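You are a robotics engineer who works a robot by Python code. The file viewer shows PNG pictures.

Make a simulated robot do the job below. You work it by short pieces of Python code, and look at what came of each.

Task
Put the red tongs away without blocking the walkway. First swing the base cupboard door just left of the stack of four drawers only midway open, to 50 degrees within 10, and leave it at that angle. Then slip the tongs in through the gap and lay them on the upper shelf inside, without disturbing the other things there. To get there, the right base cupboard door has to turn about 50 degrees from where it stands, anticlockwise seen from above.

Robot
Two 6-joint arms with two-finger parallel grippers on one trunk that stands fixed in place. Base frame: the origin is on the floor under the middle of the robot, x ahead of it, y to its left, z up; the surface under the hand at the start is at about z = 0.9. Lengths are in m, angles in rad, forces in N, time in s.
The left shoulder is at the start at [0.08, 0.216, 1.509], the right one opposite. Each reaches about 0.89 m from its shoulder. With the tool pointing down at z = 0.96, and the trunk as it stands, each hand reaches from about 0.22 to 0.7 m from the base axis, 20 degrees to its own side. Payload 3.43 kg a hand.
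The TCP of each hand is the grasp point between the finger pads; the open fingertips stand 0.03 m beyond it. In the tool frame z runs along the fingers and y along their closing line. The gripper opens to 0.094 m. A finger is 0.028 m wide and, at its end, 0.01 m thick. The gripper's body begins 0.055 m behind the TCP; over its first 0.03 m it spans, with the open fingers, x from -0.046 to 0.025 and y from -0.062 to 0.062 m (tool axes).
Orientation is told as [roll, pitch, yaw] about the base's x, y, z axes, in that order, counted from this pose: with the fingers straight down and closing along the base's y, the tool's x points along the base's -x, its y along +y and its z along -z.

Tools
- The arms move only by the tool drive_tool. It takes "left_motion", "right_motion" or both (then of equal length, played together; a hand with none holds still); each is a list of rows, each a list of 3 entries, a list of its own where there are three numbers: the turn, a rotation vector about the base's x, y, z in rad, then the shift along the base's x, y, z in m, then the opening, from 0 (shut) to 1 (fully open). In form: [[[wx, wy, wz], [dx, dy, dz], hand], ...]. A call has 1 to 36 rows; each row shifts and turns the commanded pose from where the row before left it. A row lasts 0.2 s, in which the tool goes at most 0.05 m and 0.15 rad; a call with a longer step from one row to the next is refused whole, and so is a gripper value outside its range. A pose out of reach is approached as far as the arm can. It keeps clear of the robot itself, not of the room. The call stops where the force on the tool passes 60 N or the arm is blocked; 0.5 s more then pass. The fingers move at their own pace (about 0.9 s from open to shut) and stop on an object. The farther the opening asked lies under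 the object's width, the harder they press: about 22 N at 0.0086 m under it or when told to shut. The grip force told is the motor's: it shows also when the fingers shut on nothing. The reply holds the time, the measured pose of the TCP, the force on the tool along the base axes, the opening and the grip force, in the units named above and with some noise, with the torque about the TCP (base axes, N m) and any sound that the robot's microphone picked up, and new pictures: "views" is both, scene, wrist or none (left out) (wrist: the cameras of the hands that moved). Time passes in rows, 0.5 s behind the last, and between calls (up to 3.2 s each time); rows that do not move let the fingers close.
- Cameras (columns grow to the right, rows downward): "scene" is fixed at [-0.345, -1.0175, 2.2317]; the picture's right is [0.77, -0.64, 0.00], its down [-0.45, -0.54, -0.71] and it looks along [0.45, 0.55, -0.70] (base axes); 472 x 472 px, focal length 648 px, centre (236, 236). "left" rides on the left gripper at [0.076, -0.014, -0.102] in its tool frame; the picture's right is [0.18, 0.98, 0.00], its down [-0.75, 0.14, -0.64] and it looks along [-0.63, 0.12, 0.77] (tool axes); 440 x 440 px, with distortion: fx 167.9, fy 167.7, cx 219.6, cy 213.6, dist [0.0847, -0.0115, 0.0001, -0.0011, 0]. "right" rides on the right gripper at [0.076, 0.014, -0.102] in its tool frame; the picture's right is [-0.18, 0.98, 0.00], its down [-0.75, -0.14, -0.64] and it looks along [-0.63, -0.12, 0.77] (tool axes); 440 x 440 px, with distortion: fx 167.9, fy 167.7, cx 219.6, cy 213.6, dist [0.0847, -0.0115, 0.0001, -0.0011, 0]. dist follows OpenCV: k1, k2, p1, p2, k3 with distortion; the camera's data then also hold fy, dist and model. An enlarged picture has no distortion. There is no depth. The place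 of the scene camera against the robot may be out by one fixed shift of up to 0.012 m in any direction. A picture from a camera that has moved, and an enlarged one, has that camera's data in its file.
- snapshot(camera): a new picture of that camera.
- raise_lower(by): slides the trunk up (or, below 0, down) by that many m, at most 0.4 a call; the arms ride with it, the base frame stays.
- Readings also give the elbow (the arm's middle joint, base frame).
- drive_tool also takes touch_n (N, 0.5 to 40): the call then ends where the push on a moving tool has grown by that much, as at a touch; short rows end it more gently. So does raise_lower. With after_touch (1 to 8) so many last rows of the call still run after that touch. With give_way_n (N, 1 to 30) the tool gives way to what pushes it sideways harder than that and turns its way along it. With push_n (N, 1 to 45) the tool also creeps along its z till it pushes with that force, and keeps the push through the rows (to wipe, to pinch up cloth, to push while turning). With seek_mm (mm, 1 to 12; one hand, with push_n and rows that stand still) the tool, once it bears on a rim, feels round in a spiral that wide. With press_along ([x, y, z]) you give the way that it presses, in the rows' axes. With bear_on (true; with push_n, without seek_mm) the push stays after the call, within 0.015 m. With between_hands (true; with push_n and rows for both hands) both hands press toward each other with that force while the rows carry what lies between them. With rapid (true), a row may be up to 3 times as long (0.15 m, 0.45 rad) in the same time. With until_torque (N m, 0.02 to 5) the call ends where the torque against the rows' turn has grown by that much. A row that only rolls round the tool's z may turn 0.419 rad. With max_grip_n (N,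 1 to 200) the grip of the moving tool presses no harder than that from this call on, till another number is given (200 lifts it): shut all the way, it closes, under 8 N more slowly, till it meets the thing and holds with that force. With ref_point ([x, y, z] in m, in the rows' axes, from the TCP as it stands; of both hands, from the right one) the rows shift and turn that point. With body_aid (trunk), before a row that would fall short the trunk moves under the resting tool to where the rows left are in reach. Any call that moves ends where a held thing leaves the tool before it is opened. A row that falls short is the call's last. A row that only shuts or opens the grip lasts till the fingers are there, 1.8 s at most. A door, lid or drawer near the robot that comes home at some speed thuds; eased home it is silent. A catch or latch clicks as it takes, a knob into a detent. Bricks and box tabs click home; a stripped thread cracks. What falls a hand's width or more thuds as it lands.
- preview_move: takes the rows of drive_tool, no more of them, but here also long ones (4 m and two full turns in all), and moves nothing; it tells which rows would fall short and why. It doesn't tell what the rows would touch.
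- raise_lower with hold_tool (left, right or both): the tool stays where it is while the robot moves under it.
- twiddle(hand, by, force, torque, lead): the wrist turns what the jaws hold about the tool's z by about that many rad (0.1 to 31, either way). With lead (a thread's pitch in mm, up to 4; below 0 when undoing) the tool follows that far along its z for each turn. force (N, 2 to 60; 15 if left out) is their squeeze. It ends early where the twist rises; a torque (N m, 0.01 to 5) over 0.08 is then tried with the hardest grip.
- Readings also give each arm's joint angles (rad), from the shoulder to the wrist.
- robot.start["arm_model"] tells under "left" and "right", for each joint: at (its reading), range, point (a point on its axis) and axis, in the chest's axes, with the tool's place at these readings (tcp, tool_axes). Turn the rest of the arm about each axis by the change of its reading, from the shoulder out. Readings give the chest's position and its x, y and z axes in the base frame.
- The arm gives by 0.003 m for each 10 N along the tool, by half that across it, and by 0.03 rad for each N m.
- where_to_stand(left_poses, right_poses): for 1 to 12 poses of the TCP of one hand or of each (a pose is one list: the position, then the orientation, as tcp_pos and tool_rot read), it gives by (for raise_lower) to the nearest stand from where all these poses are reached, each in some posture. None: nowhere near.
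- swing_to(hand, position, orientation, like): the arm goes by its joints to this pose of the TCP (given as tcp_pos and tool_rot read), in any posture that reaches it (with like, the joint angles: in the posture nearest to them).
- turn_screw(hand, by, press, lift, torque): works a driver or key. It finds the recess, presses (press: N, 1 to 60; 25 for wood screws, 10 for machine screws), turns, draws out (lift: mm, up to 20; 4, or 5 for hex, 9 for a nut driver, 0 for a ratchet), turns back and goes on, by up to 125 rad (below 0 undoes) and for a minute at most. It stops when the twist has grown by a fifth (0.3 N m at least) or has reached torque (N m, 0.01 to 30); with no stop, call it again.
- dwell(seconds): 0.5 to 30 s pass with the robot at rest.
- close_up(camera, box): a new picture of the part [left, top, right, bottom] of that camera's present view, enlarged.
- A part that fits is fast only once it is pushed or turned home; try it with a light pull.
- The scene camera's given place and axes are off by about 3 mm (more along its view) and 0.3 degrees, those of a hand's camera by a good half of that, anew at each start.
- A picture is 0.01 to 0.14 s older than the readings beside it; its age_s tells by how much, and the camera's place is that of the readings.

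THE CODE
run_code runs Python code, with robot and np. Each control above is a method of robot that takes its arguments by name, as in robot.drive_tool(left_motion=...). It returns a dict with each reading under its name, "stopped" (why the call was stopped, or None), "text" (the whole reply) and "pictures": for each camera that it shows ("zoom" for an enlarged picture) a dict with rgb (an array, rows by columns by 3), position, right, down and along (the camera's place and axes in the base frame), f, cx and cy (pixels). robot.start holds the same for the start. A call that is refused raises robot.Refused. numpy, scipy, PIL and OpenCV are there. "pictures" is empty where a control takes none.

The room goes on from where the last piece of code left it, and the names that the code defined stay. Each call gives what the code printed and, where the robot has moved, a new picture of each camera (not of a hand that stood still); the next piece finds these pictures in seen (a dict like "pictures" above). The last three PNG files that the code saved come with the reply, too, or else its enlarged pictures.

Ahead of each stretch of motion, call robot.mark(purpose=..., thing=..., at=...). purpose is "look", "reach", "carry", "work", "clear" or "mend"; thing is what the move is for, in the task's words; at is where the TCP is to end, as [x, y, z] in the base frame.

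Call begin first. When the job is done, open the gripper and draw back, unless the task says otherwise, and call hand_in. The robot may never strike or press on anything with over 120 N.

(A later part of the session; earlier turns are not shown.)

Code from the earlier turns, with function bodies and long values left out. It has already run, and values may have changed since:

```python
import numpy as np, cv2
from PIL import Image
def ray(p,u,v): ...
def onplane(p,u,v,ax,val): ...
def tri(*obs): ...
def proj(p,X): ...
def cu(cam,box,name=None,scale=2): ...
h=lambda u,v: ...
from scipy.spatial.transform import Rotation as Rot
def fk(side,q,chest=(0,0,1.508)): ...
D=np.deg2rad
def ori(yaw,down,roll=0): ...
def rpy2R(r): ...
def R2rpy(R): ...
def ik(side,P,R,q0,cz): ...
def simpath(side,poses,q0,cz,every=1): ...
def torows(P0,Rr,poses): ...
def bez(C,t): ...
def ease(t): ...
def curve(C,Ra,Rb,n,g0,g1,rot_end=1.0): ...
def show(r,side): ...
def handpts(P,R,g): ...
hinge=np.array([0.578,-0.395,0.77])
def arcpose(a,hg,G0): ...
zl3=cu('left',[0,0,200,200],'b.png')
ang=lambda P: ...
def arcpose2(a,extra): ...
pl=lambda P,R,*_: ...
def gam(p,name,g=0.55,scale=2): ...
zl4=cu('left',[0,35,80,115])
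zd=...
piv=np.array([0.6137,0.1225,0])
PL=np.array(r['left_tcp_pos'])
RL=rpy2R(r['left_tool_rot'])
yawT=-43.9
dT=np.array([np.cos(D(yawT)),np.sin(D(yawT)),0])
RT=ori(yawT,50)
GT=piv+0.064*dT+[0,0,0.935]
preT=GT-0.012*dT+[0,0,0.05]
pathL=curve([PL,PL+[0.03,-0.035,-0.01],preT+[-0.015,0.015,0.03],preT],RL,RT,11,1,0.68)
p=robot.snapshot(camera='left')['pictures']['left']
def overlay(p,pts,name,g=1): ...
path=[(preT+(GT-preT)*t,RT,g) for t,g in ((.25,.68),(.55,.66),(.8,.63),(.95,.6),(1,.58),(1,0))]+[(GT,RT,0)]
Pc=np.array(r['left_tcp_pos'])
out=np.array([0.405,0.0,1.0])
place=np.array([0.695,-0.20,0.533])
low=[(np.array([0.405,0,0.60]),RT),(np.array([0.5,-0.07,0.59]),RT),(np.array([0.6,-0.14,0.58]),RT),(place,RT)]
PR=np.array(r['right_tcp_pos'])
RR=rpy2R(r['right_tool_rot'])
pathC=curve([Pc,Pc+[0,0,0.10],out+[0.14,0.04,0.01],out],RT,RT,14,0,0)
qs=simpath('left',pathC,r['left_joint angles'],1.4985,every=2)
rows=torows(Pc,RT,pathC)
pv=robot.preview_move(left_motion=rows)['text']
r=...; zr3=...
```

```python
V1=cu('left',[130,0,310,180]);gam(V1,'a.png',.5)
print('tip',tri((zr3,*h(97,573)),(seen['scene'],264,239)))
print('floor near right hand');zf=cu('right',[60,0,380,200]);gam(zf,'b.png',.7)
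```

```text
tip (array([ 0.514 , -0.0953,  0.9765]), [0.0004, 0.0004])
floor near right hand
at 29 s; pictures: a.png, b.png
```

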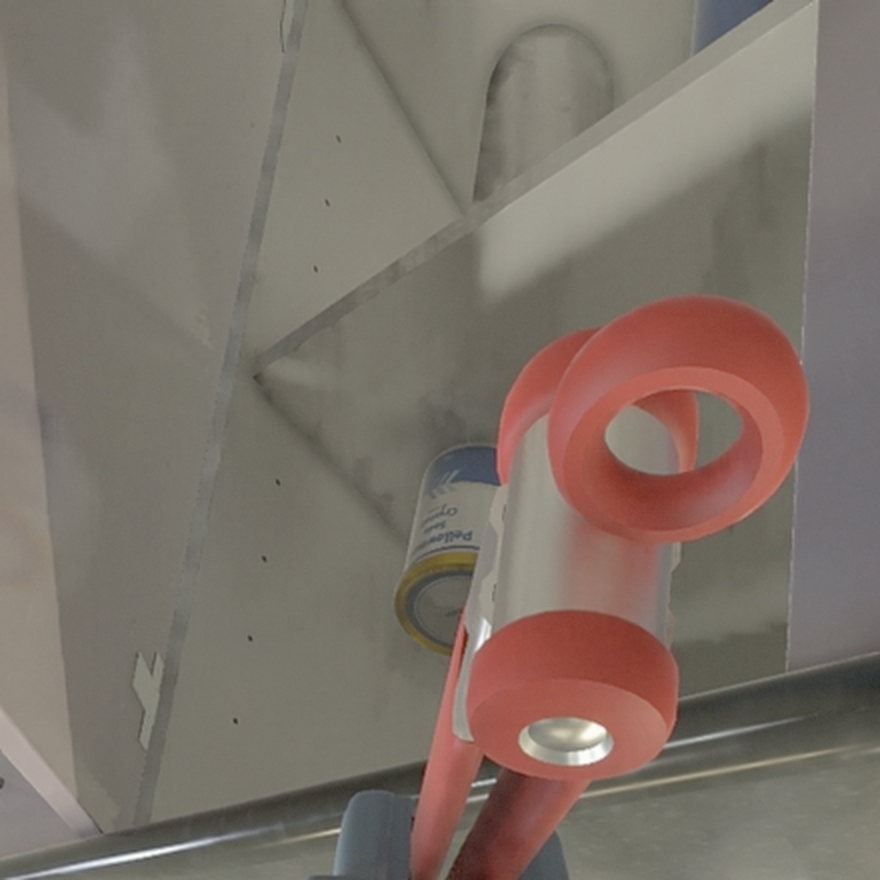

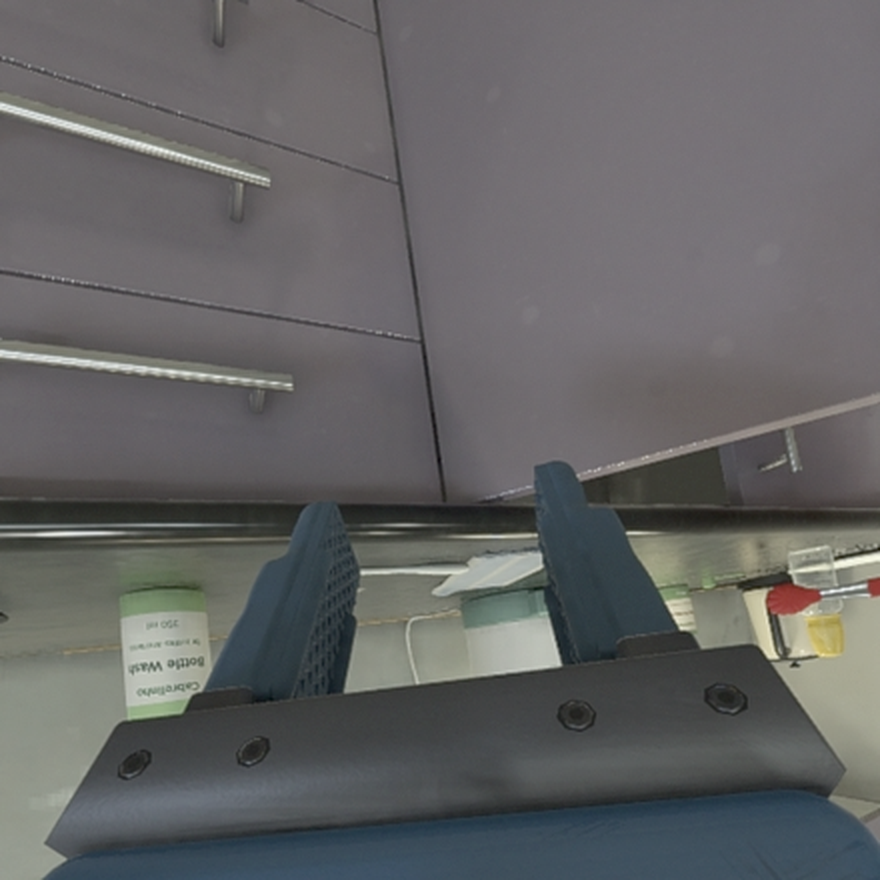

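```python
print('shelf corner',onplane(V1,*h(255,377),1,-0.378),tri((V1,*h(255,377)),(zl4,*h(-5,372))))
print('tin base',[onplane(V1,*h(u,v),2,0.497) for u,v in [(425,470),(440,452),(470,444),(497,447)]])
r=robot.raise_lower(by=-0.4);show(r,'left');print(r['right_tcp_pos'],r['right_wrist_force'])
V2=cu('left',[110,70,330,290]);gam(V2,'a.png',.5)
```

```text
shelf corner [ 0.6078 -0.378   0.4879] (array([ 0.6023, -0.3707,  0.4998]), [0.0021, 0.0021])
tin base [array([ 0.7253, -0.3106,  0.497 ]), array([ 0.7173, -0.2906,  0.497 ]), array([ 0.7224, -0.2666,  0.497 ]), array([ 0.7343, -0.2503,  0.497 ])]
stopped None t 34.0
  tcp_pos [0.409, 0.0014, 0.6009]
  tool_rot [0.0, -0.697, -0.761]
  wrist_force [-0.2, -0.4, -1.4]
  wrist_torque [0.05, 0.04, -0.02]
  gripper_width 0.0133
  grasp_force 22.5
  joint angles [-0.489, -0.253, 0.0, 2.005, 0.197, -1.082, -0.305]
  elbow [0.0305, 0.2427, 0.7421]
  chest [0.0016, -0.0011, 1.0969]
[0.3324, -0.5322, 0.5669] [0.1, -0.3, -0.5]
at 34 s; pictures: scene, right, left, a.png
```

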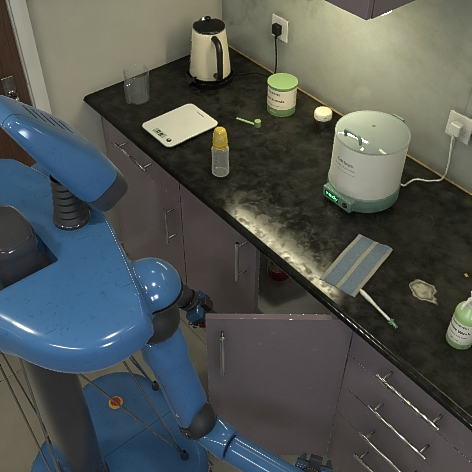

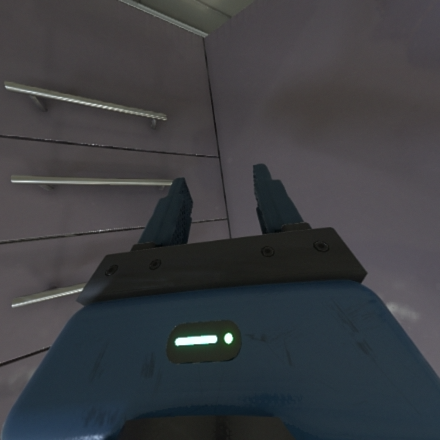

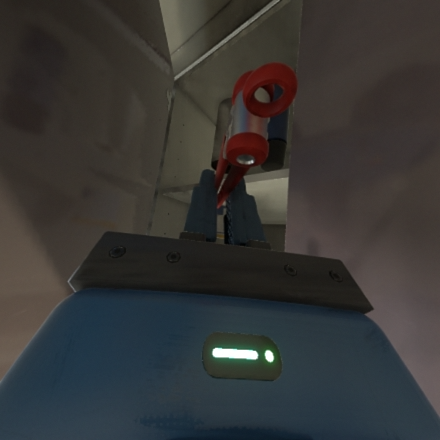

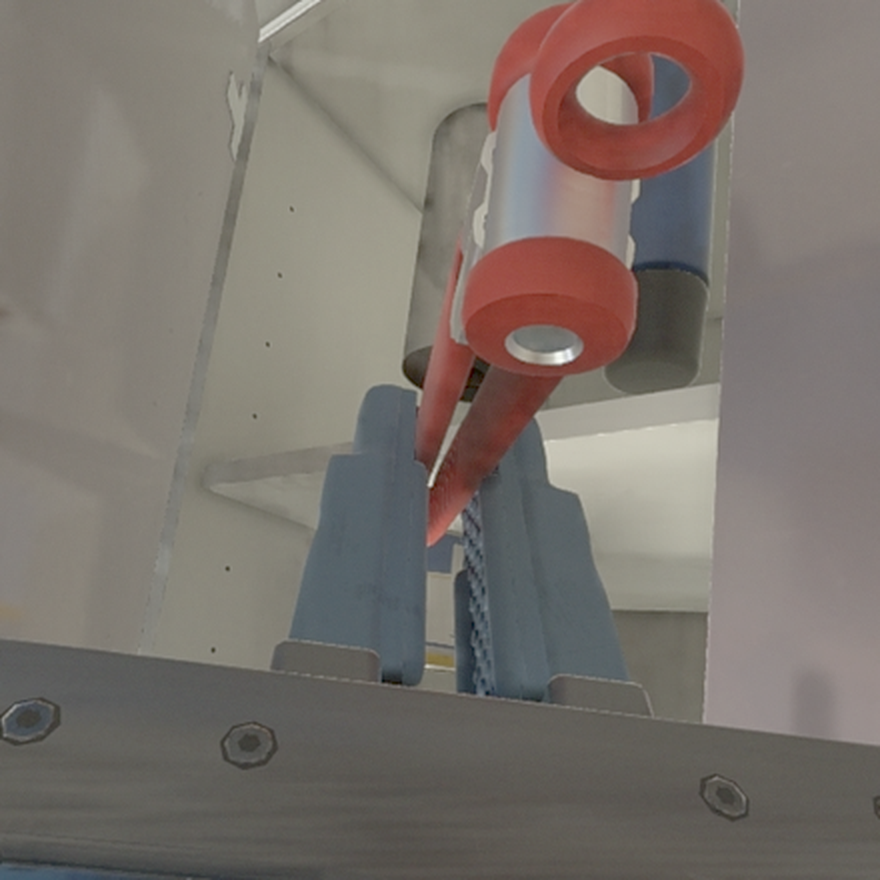

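```python
print('corner',tri((V1,*h(255,377)),(V2,*h(204,487))))
def edge_line(obs):
    # line along y at (x,z): each ray gives one equation
    A=[];b=[]
    for p_,u,v in obs:
        o,d=ray(p_,*h(u,v));n=np.array([d[2],-d[0]]);n/=np.linalg.norm(n);A.append(n);b.append(n@o[[0,2]])
    s=np.linalg.lstsq(np.array(A),np.array(b),rcond=None)[0];return s,np.array(A)@s-b
print('top front edge',edge_line([(V1,485,226),(V1,815,3),(V2,550,439),(V2,718,415)]))
def top(p,z=0.497,xr=(0.5,1.15),yr=(0.25,-0.45),s=700):
    xs=np.arange(xr[1],xr[0],-1/s);ys=np.arange(yr[0],yr[1],-1/s)
    X,Y=np.meshgrid(xs,ys,indexing='ij');uv=proj(p,np.c_[X.ravel(),Y.ravel(),np.full(X.size,z)]).reshape(*X.shape,2).astype(np.float32)
    im=cv2.remap((255*(p['rgb']/255.)**.5).astype(np.uint8),uv[...,0],uv[...,1],cv2.INTER_LINEAR)
    px=lambda x,y:(int((yr[0]-y)*s),int((xr[1]-x)*s))
    for x in np.arange(.6,1.15,.1):
        for y in np.arange(-.4,.25,.1): cv2.circle(im,px(x,y),1,(255,255,0),-1)
    cv2.line(im,px(.63,-.145),px(.855,-.185),(0,255,0),2)
    return im
Image.fromarray(np.vstack([np.hstack([top(V1),top(V2)]),np.hstack([top(zd),top(zl3)])])).save('a.png')
```

```text
corner (array([ 0.6026, -0.3692,  0.498 ]), [0.0006, 0.0006])
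top front edge (array([0.6052, 0.4946]), array([ 0.0003, -0.0003,  0.0004, -0.0004]))
at 34 s; pictures: a.png
```

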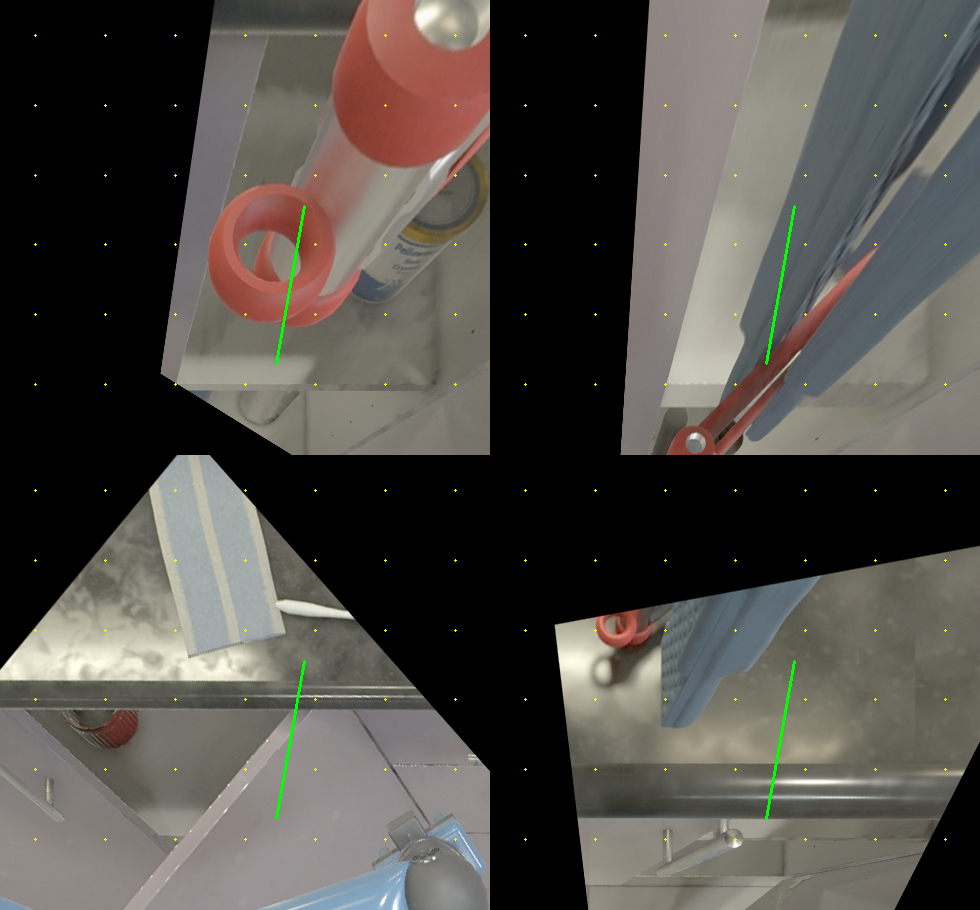

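```python
Pc=np.array(r['left_tcp_pos'])
RP=ori(-5,50)
place=np.array([0.722,-0.15,0.531]);above=place+[0,0,0.02]
pathI=curve([Pc,[0.49,-0.10,0.595],[0.66,-0.15,0.595],above],RT,RP,18,0,0,rot_end=0.85)
qs=simpath('left',pathI+[(place,RP)],r['left_joint angles'],0.927,every=3)
def dbox(X,lo,hi): return np.linalg.norm(np.maximum(np.maximum(np.array(lo)-X,X-np.array(hi)),0),axis=-1)
def clear(X,rad):
    Rd=Rot.from_euler('z',-D(50)).as_matrix();Xd=(X-hinge)@Rd.T+hinge
    return dict(ldoor=(dbox(X,[.57,.002,.1],[.592,.4,.87])-rad).min(),lhandle=(dbox(X,[.528,.04,.66],[.58,.056,.835])-rad).min(),
      counter=(dbox(X,[.533,-1,.845],[1.2,1,.9])-rad).min(),door=(dbox(Xd,[.57,-.4,.1],[.592,.002,.87])-rad).min(),
      shelf=(dbox(X,[.603,-.38,.477],[1.1,.38,.496])-rad).min(),tin=(dbox(X,[.757,-.288,.5],[.757,-.288,.62])-rad-.042).min())
def report(path,qs,cz,held=True):
    for (P,R,g),q in zip(path,qs):
        pts=fk('left',q,(0,0,cz))[2]
        seg=lambda a,b:np.linspace(a,b,15)
        X=np.vstack([handpts(P,R,max(g,.15)),seg(pts[1],pts[3]),seg(pts[3],pts[5]),seg(pts[5],P-0.11*R[:,2])])
        rad=np.r_[np.zeros(len(X)-45),[.07]*15,[.055]*15,[.045]*15]
        if held:
            d=R@RT.T@dT;X=np.vstack([X,seg(P-0.09*d,P+0.145*d)-[0,0,.019]]);rad=np.r_[rad,[.017]*15]
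        print(np.round(P,3),{k:round(float(v),3) for k,v in clear(X,rad).items()})
report(pathI,qs,0.927)
```

```text
0 [ 0.417 -0.008  0.6  ] [-0.51 -0.04  2.38  0.15 -1.65 -0.16] err 0.000 elb [0.1  0.21 0.56] wr [0.32 0.08 0.76]
3 [ 0.458 -0.047  0.598] [-0.6   0.09  2.22  0.02 -1.61 -0.02] err 0.000 elb [0.14 0.18 0.57] wr [0.35 0.03 0.76]
6 [ 0.523 -0.089  0.594] [-0.64  0.27  1.95 -0.11 -1.53  0.13] err 0.000 elb [0.19 0.14 0.59] wr [ 0.41 -0.03  0.75]
9 [ 0.598 -0.122  0.587] [-0.65  0.47  1.61 -0.22 -1.42  0.3 ] err 0.000 elb [0.24 0.1  0.62] wr [ 0.47 -0.08  0.74]
12 [ 0.664 -0.142  0.575] [-0.64  0.67  1.23 -0.32 -1.28  0.48] err 0.000 elb [0.28 0.06 0.66] wr [ 0.53 -0.12  0.73]
15 [ 0.707 -0.149  0.56 ] [-0.62  0.82  0.9  -0.37 -1.12  0.59] err 0.000 elb [0.32 0.05 0.71] wr [ 0.58 -0.14  0.72]
18 [ 0.722 -0.15   0.531] [-0.61  0.89  0.68 -0.4  -0.97  0.64] err 0.000 elb [0.33 0.04 0.73] wr [ 0.59 -0.14  0.69]
[ 0.417 -0.008  0.6  ] {'ldoor': 0.094, 'lhandle': 0.068, 'counter': 0.164, 'door': 0.115, 'shelf': 0.099, 'tin': 0.237}
[ 0.428 -0.02   0.6  ] {'ldoor': 0.092, 'lhandle': 0.06, 'counter': 0.16, 'door': 0.113, 'shelf': 0.09, 'tin': 0.22}
[ 0.442 -0.033  0.599] {'ldoor': 0.089, 'lhandle': 0.052, 'counter': 0.154, 'door': 0.11, 'shelf': 0.079, 'tin': 0.201}
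[ 0.458 -0.047  0.598] {'ldoor': 0.074, 'lhandle': 0.048, 'counter': 0.147, 'door': 0.106, 'shelf': 0.07, 'tin': 0.18}
[ 0.478 -0.061  0.597] {'ldoor': 0.058, 'lhandle': 0.048, 'counter': 0.134, 'door': 0.103, 'shelf': 0.065, 'tin': 0.157}
[ 0.499 -0.075  0.596] {'ldoor': 0.044, 'lhandle': 0.05, 'counter': 0.119, 'door': 0.102, 'shelf': 0.064, 'tin': 0.133}
[ 0.523 -0.089  0.594] {'ldoor': 0.038, 'lhandle': 0.056, 'counter': 0.103, 'door': 0.099, 'shelf': 0.062, 'tin': 0.111}
[ 0.547 -0.101  0.593] {'ldoor': 0.04, 'lhandle': 0.059, 'counter': 0.087, 'door': 0.098, 'shelf': 0.061, 'tin': 0.09}
[ 0.573 -0.112  0.59 ] {'ldoor': 0.043, 'lhandle': 0.063, 'counter': 0.073, 'door': 0.097, 'shelf': 0.058, 'tin': 0.074}
[ 0.598 -0.122  0.587] {'ldoor': 0.046, 'lhandle': 0.074, 'counter': 0.063, 'door': 0.097, 'shelf': 0.055, 'tin': 0.064}
[ 0.621 -0.13   0.584] {'ldoor': 0.051, 'lhandle': 0.075, 'counter': 0.056, 'door': 0.098, 'shelf': 0.052, 'tin': 0.062}
[ 0.644 -0.137  0.58 ] {'ldoor': 0.058, 'lhandle': 0.073, 'counter': 0.055, 'door': 0.099, 'shelf': 0.048, 'tin': 0.066}
[ 0.664 -0.142  0.575] {'ldoor': 0.066, 'lhandle': 0.072, 'counter': 0.058, 'door': 0.1, 'shelf': 0.043, 'tin': 0.071}
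[ 0.681 -0.145  0.57 ] {'ldoor': 0.064, 'lhandle': 0.07, 'counter': 0.063, 'door': 0.102, 'shelf': 0.038, 'tin': 0.075}
[ 0.695 -0.148  0.565] {'ldoor': 0.061, 'lhandle': 0.067, 'counter': 0.068, 'door': 0.105, 'shelf': 0.033, 'tin': 0.061}
[ 0.707 -0.149  0.56 ] {'ldoor': 0.056, 'lhandle': 0.062, 'counter': 0.073, 'door': 0.108, 'shelf': 0.028, 'tin': 0.052}
[ 0.716 -0.15   0.555] {'ldoor': 0.052, 'lhandle': 0.059, 'counter': 0.077, 'door': 0.109, 'shelf': 0.023, 'tin': 0.046}
[ 0.722 -0.15   0.551] {'ldoor': 0.049, 'lhandle': 0.056, 'counter': 0.078, 'door': 0.108, 'shelf': 0.019, 'tin': 0.043}
at 34 s; pictures: none, as the robot has not moved
```

```python
robot.mark(purpose='carry',thing='red tongs',at=place.tolist())
r=robot.raise_lower(by=-0.175,hold_tool='left');show(r,'left');print(r['right_tcp_pos'],r['right_wrist_force'])
Pc=np.array(r['left_tcp_pos']);Rc=rpy2R(r['left_tool_rot'])
pathI=curve([Pc,[0.49,-0.105,0.595],[0.66,-0.15,0.595],above],Rc,RP,18,0,0,rot_end=0.85)
rows=torows(Pc,Rc,pathI)
pv=robot.preview_move(left_motion=rows+[[[0,0,0],[0,0,-0.028],0]])['text'];print(pv)
if pv.startswith('every') and r['stopped'] is None:
    r=robot.drive_tool(left_motion=rows);show(r,'left')
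    V3=cu('left',[0,0,440,440]);gam(V3,'a.png',.5)
```

```text
stopped None t 37.0
  tcp_pos [0.4087, 0.0017, 0.6008]
  tool_rot [0.0, -0.697, -0.761]
  wrist_force [-0.6, -0.3, -1.9]
  wrist_torque [0.04, 0.02, 0.01]
  gripper_width 0.0132
  grasp_force 22.0
  joint angles [-0.489, -0.066, 0.0, 2.424, 0.176, -1.679, -0.194]
  elbow [0.0921, 0.2072, 0.559]
  chest [0.0008, 0.0004, 0.9223]
[0.3328, -0.5325, 0.3925] [-0.5, 0.4, -0.6]
every row is in reach
stopped None t 41.1
  tcp_pos [0.7196, -0.1499, 0.5503]
  tool_rot [-0.003, -0.695, -0.094]
  wrist_force [0.2, -0.2, -1.3]
  wrist_torque [-0.02, 0.06, -0.04]
  gripper_width 0.0132
  grasp_force 21.8
  joint angles [-0.606, 0.864, 0.0, 0.796, -0.363, -1.059, 0.592]
  elbow [0.3265, 0.0449, 0.7183]
  chest [0.0008, 0.0003, 0.9225]
at 41 s; pictures: scene, right, left, a.png
```

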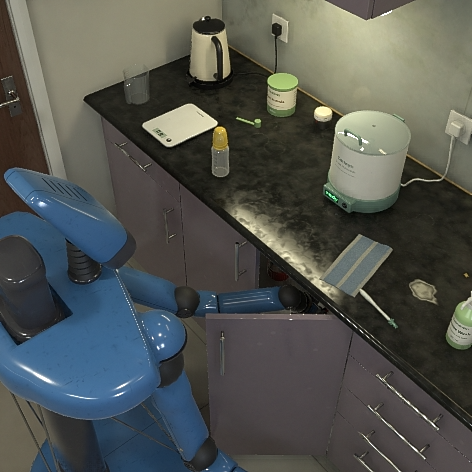

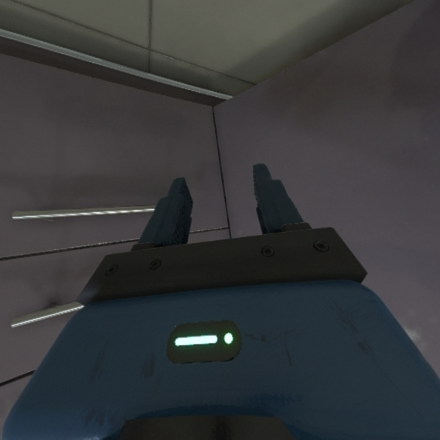

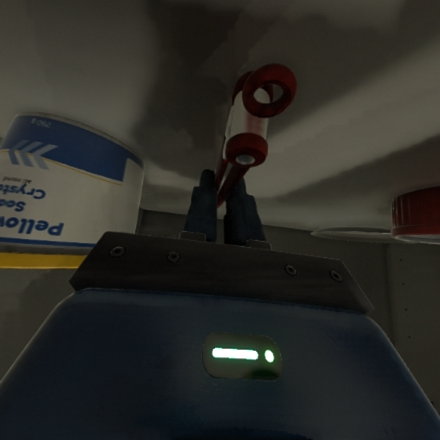

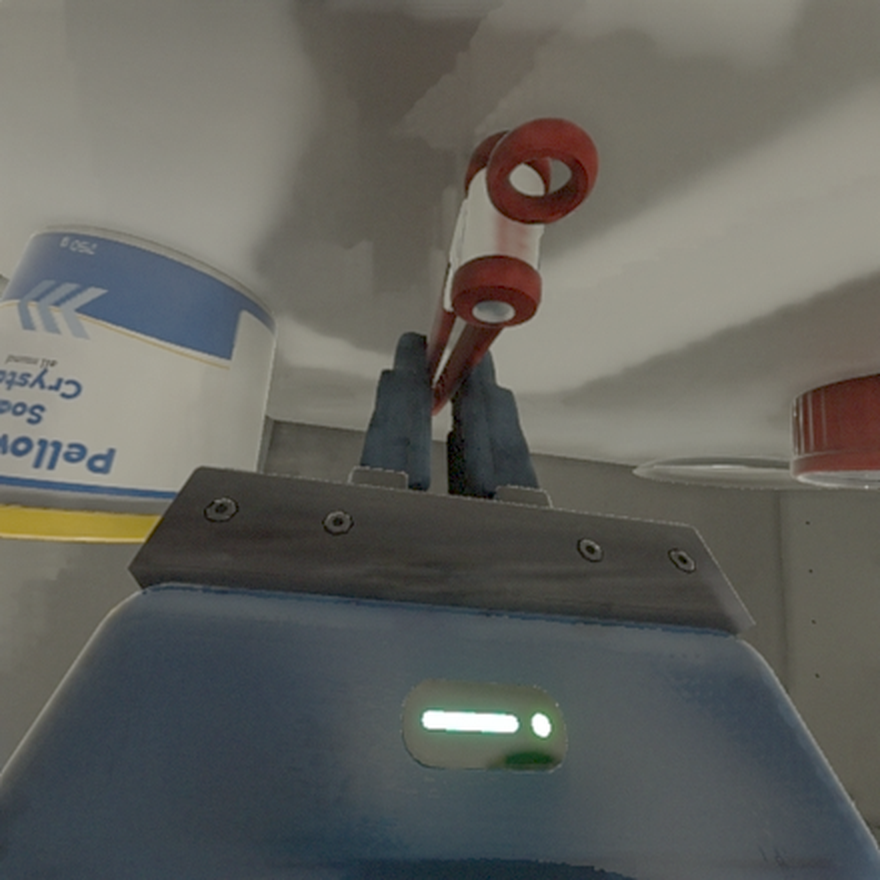

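```python
rows=[[[0,0,0],[0,0,-d],0] for d in (0.005,0.005,0.003,0.002,0.0015,0.0015,0.0015,0.0015,0.0015,0.0015,0.0015,0.0015)]
r=robot.drive_tool(left_motion=rows,touch_n=2.5);show(r,'left')
V3=cu('left',[110,30,330,250]);gam(V3,'a.png',.5)
```

```text
stopped stopped in row 9 (left hand): the force on the tool changed by as much as was asked; the commanded pose now lies on the row's line, as far along as the tool got t 43.4
  tcp_pos [0.7218, -0.1514, 0.532]
  tool_rot [-0.004, -0.698, -0.093]
  wrist_force [-0.5, 0.2, -1.6]
  wrist_torque [-0.01, -0.02, 0.01]
  gripper_width 0.0133
  grasp_force 21.7
  joint angles [-0.607, 0.88, 0.0, 0.703, -0.386, -0.986, 0.628]
  elbow [0.3291, 0.0417, 0.7191]
  chest [0.0008, 0.0003, 0.9225]
at 43 s; pictures: scene, left, a.png
```

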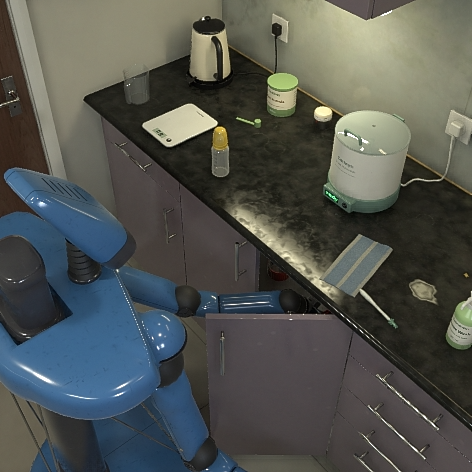

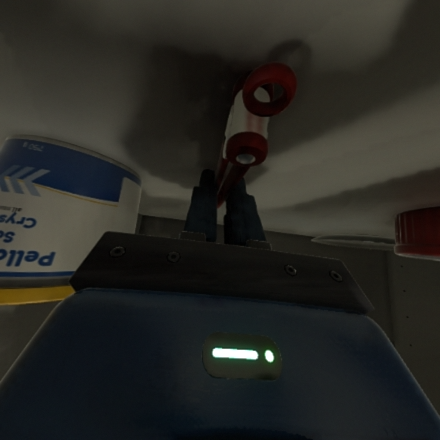

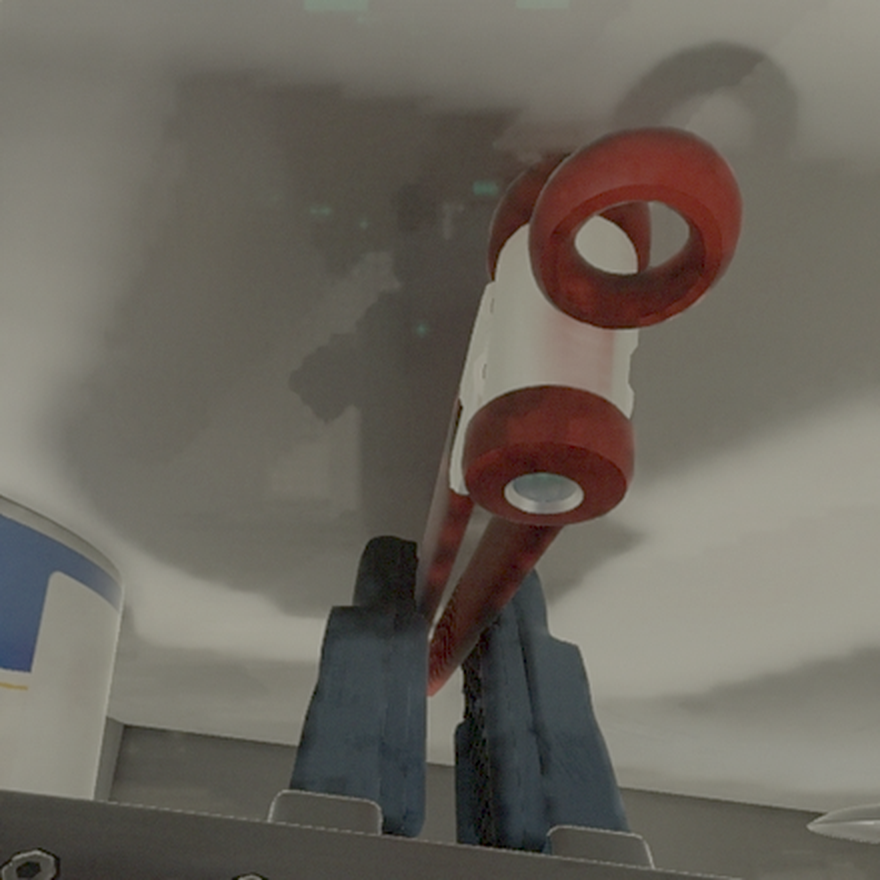

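```python
Pc=np.array(r['left_tcp_pos']);Rc=rpy2R(r['left_tool_rot'])
end=np.array([0.43,-0.01,0.61])
robot.mark(purpose='clear',thing='red tongs',at=end.tolist())
Pd=Pc-[0,0,0.001]
path=[(Pd,Rc,0.0),(Pd,Rc,0.14),(Pd,Rc,0.22),(Pd,Rc,0.30),(Pd,Rc,0.38),(Pd,Rc,0.47),(Pd,Rc,0.62)]
path+=[(Pd+[-0.001,0,0.008],Rc,0.62),(Pd+[-0.004,0,0.024],Rc,0.62),(Pd+[-0.012,0,0.042],Rc,0.62),(Pd+[-0.026,0,0.055],Rc,0.62)]
r=robot.drive_tool(left_motion=torows(Pc,Rc,path));show(r,'left')
V4=cu('left',[0,0,440,440]);gam(V4,'a.png',.5)
```

```text
stopped None t 47.1
  tcp_pos [0.6944, -0.1491, 0.5885]
  tool_rot [-0.004, -0.7, -0.094]
  wrist_force [0.8, 0.1, -0.1]
  wrist_torque [-0.02, 0.0, 0.01]
  gripper_width 0.0582
  grasp_force 0.1
  joint angles [-0.63, 0.782, 0.0, 1.066, -0.353, -1.239, 0.545]
  elbow [0.3069, 0.0492, 0.6915]
  chest [0.0008, 0.0004, 0.9225]
at 47 s; pictures: scene, left, a.png
```

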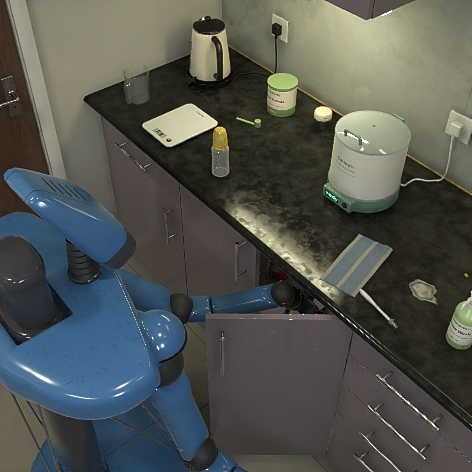

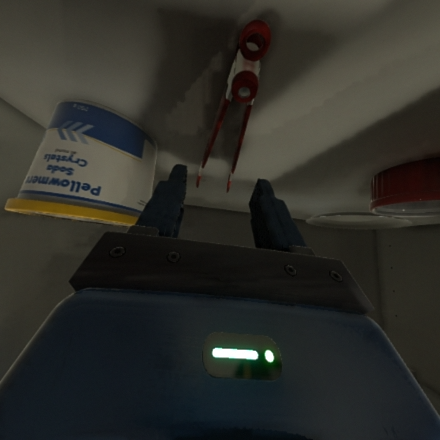

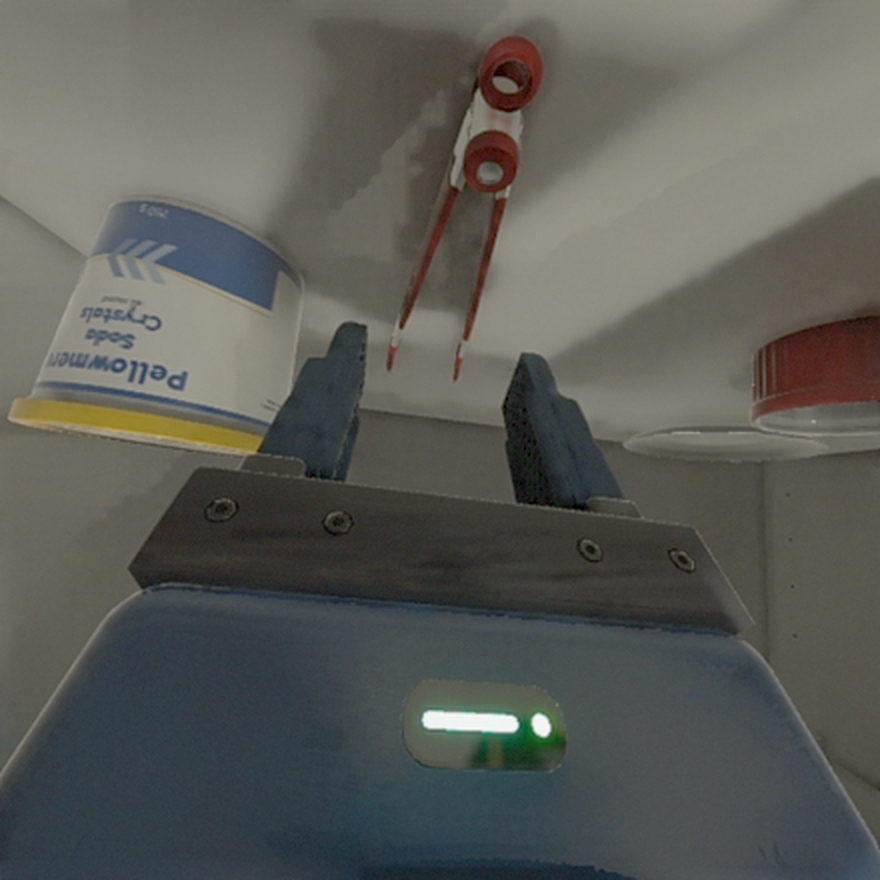

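```python
print('ring end',onplane(V4,*h(513,38),2,0.511),'tips',onplane(V4,*h(390,368),2,0.52),onplane(V4,*h(456,378),2,0.52))
Pc=np.array(r['left_tcp_pos']);Rc=rpy2R(r['left_tool_rot'])
end=np.array([0.43,-0.02,0.60])
pathO=curve([Pc,[0.63,-0.145,0.595],[0.50,-0.11,0.598],end],Rc,ori(-32,50),14,0.62,0.7)
qs=simpath('left',pathO,r['left_joint angles'],0.9225,every=20)
report(pathO,qs,0.9225,held=False)
rows=torows(Pc,Rc,pathO)
pv=robot.preview_move(left_motion=rows)['text'];print(pv)
if pv.startswith('every'):
    robot.mark(purpose='clear',thing='red tongs',at=end.tolist())
    r=robot.drive_tool(left_motion=rows);show(r,'left')
    V5=cu('left',[130,120,310,300]);gam(V5,'a.png',.5)
    zd2=cu('scene',[160,240,380,460]);gam(zd2,'b.png',.7)
```

```text
ring end [ 0.6359 -0.1445  0.511 ] tips [ 0.8542 -0.1899  0.52  ] [ 0.8573 -0.1358  0.52  ]
0 [ 0.686 -0.148  0.589] [-0.63  0.76  1.13 -0.34 -1.27  0.52] err 0.000 elb [0.3  0.05 0.68] wr [ 0.55 -0.13  0.75]
13 [ 0.43 -0.02  0.6 ] [-0.61  0.    2.34 -0.03 -1.65  0.03] err 0.000 elb [0.11 0.19 0.56] wr [0.32 0.05 0.76]
[ 0.686 -0.148  0.589] {'ldoor': 0.063, 'lhandle': 0.069, 'counter': 0.044, 'door': 0.103, 'shelf': 0.061, 'tin': 0.065}
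[ 0.673 -0.147  0.59 ] {'ldoor': 0.066, 'lhandle': 0.071, 'counter': 0.043, 'door': 0.101, 'shelf': 0.062, 'tin': 0.072}
[ 0.657 -0.144  0.591] {'ldoor': 0.068, 'lhandle': 0.074, 'counter': 0.042, 'door': 0.099, 'shelf': 0.063, 'tin': 0.084}
[ 0.638 -0.14   0.593] {'ldoor': 0.061, 'lhandle': 0.078, 'counter': 0.044, 'door': 0.095, 'shelf': 0.065, 'tin': 0.1}
[ 0.615 -0.135  0.594] {'ldoor': 0.058, 'lhandle': 0.082, 'counter': 0.05, 'door': 0.092, 'shelf': 0.066, 'tin': 0.121}
[ 0.59  -0.127  0.595] {'ldoor': 0.054, 'lhandle': 0.08, 'counter': 0.061, 'door': 0.089, 'shelf': 0.067, 'tin': 0.146}
[ 0.564 -0.117  0.596] {'ldoor': 0.05, 'lhandle': 0.073, 'counter': 0.076, 'door': 0.086, 'shelf': 0.07, 'tin': 0.174}
[ 0.538 -0.105  0.597] {'ldoor': 0.048, 'lhandle': 0.07, 'counter': 0.094, 'door': 0.084, 'shelf': 0.081, 'tin': 0.204}
[ 0.513 -0.091  0.598] {'ldoor': 0.047, 'lhandle': 0.062, 'counter': 0.113, 'door': 0.084, 'shelf': 0.096, 'tin': 0.234}
[ 0.49  -0.076  0.598] {'ldoor': 0.057, 'lhandle': 0.057, 'counter': 0.13, 'door': 0.086, 'shelf': 0.112, 'tin': 0.263}
[ 0.469 -0.06   0.599] {'ldoor': 0.067, 'lhandle': 0.052, 'counter': 0.146, 'door': 0.091, 'shelf': 0.125, 'tin': 0.289}
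[ 0.452 -0.045  0.599] {'ldoor': 0.075, 'lhandle': 0.053, 'counter': 0.154, 'door': 0.094, 'shelf': 0.137, 'tin': 0.313}
[ 0.439 -0.031  0.6  ] {'ldoor': 0.084, 'lhandle': 0.058, 'counter': 0.16, 'door': 0.1, 'shelf': 0.147, 'tin': 0.333}
[ 0.43 -0.02  0.6 ] {'ldoor': 0.092, 'lhandle': 0.064, 'counter': 0.164, 'door': 0.107, 'shelf': 0.154, 'tin': 0.347}
every row is in reach
stopped None t 50.3
  tcp_pos [0.4302, -0.0223, 0.5966]
  tool_rot [0.001, -0.697, -0.556]
  wrist_force [0.2, 0.5, 0.1]
  wrist_torque [0.03, 0.0, -0.02]
  gripper_width 0.0641
  grasp_force 0.0
  joint angles [-0.613, -0.003, 0.0, 2.332, -0.038, -1.63, 0.04]
  elbow [0.1098, 0.195, 0.5623]
  chest [0.0006, 0.0005, 0.9225]
at 50 s; pictures: scene, left, a.png, b.png
```

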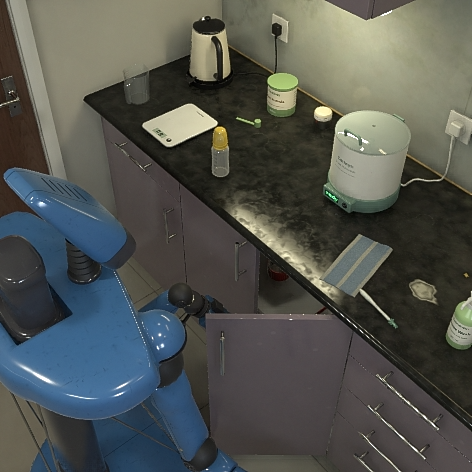

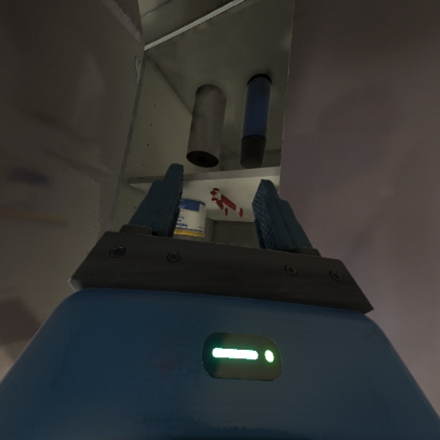

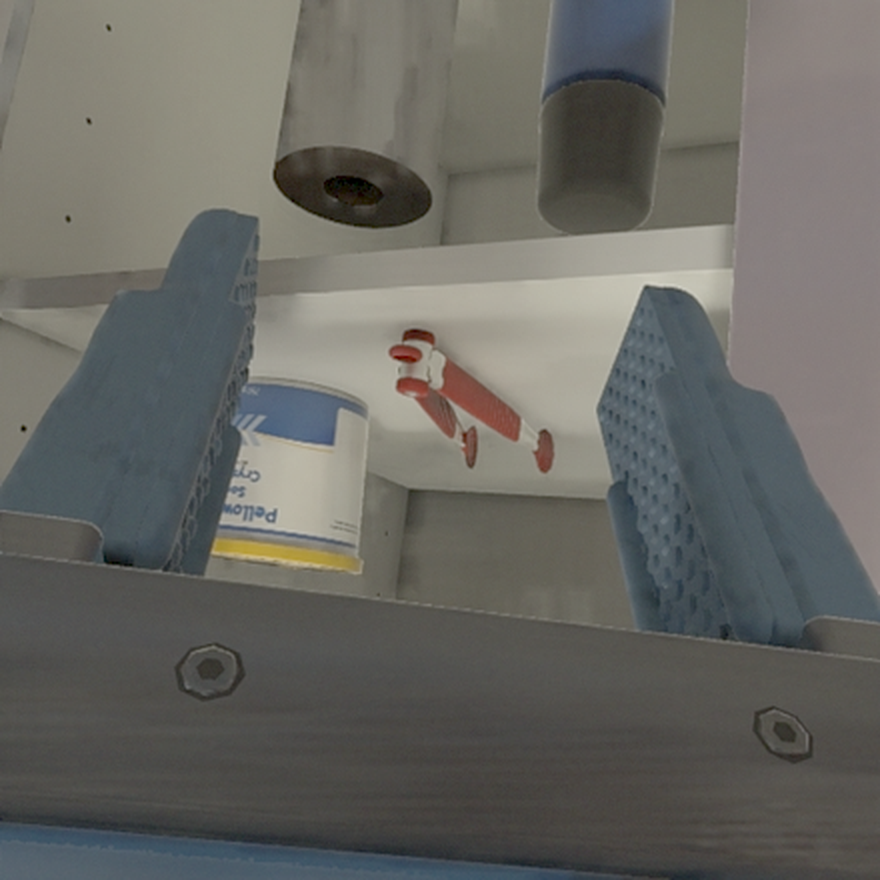

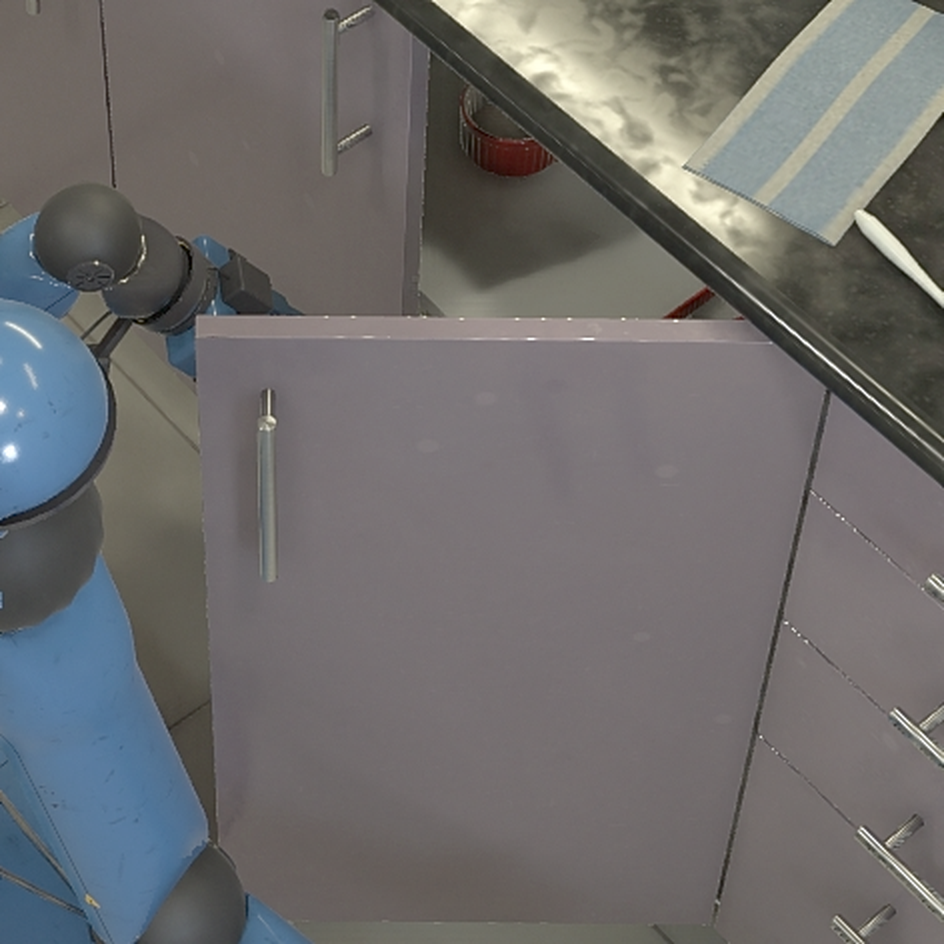

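Request:
hand_in()

```text
Handed in.
```

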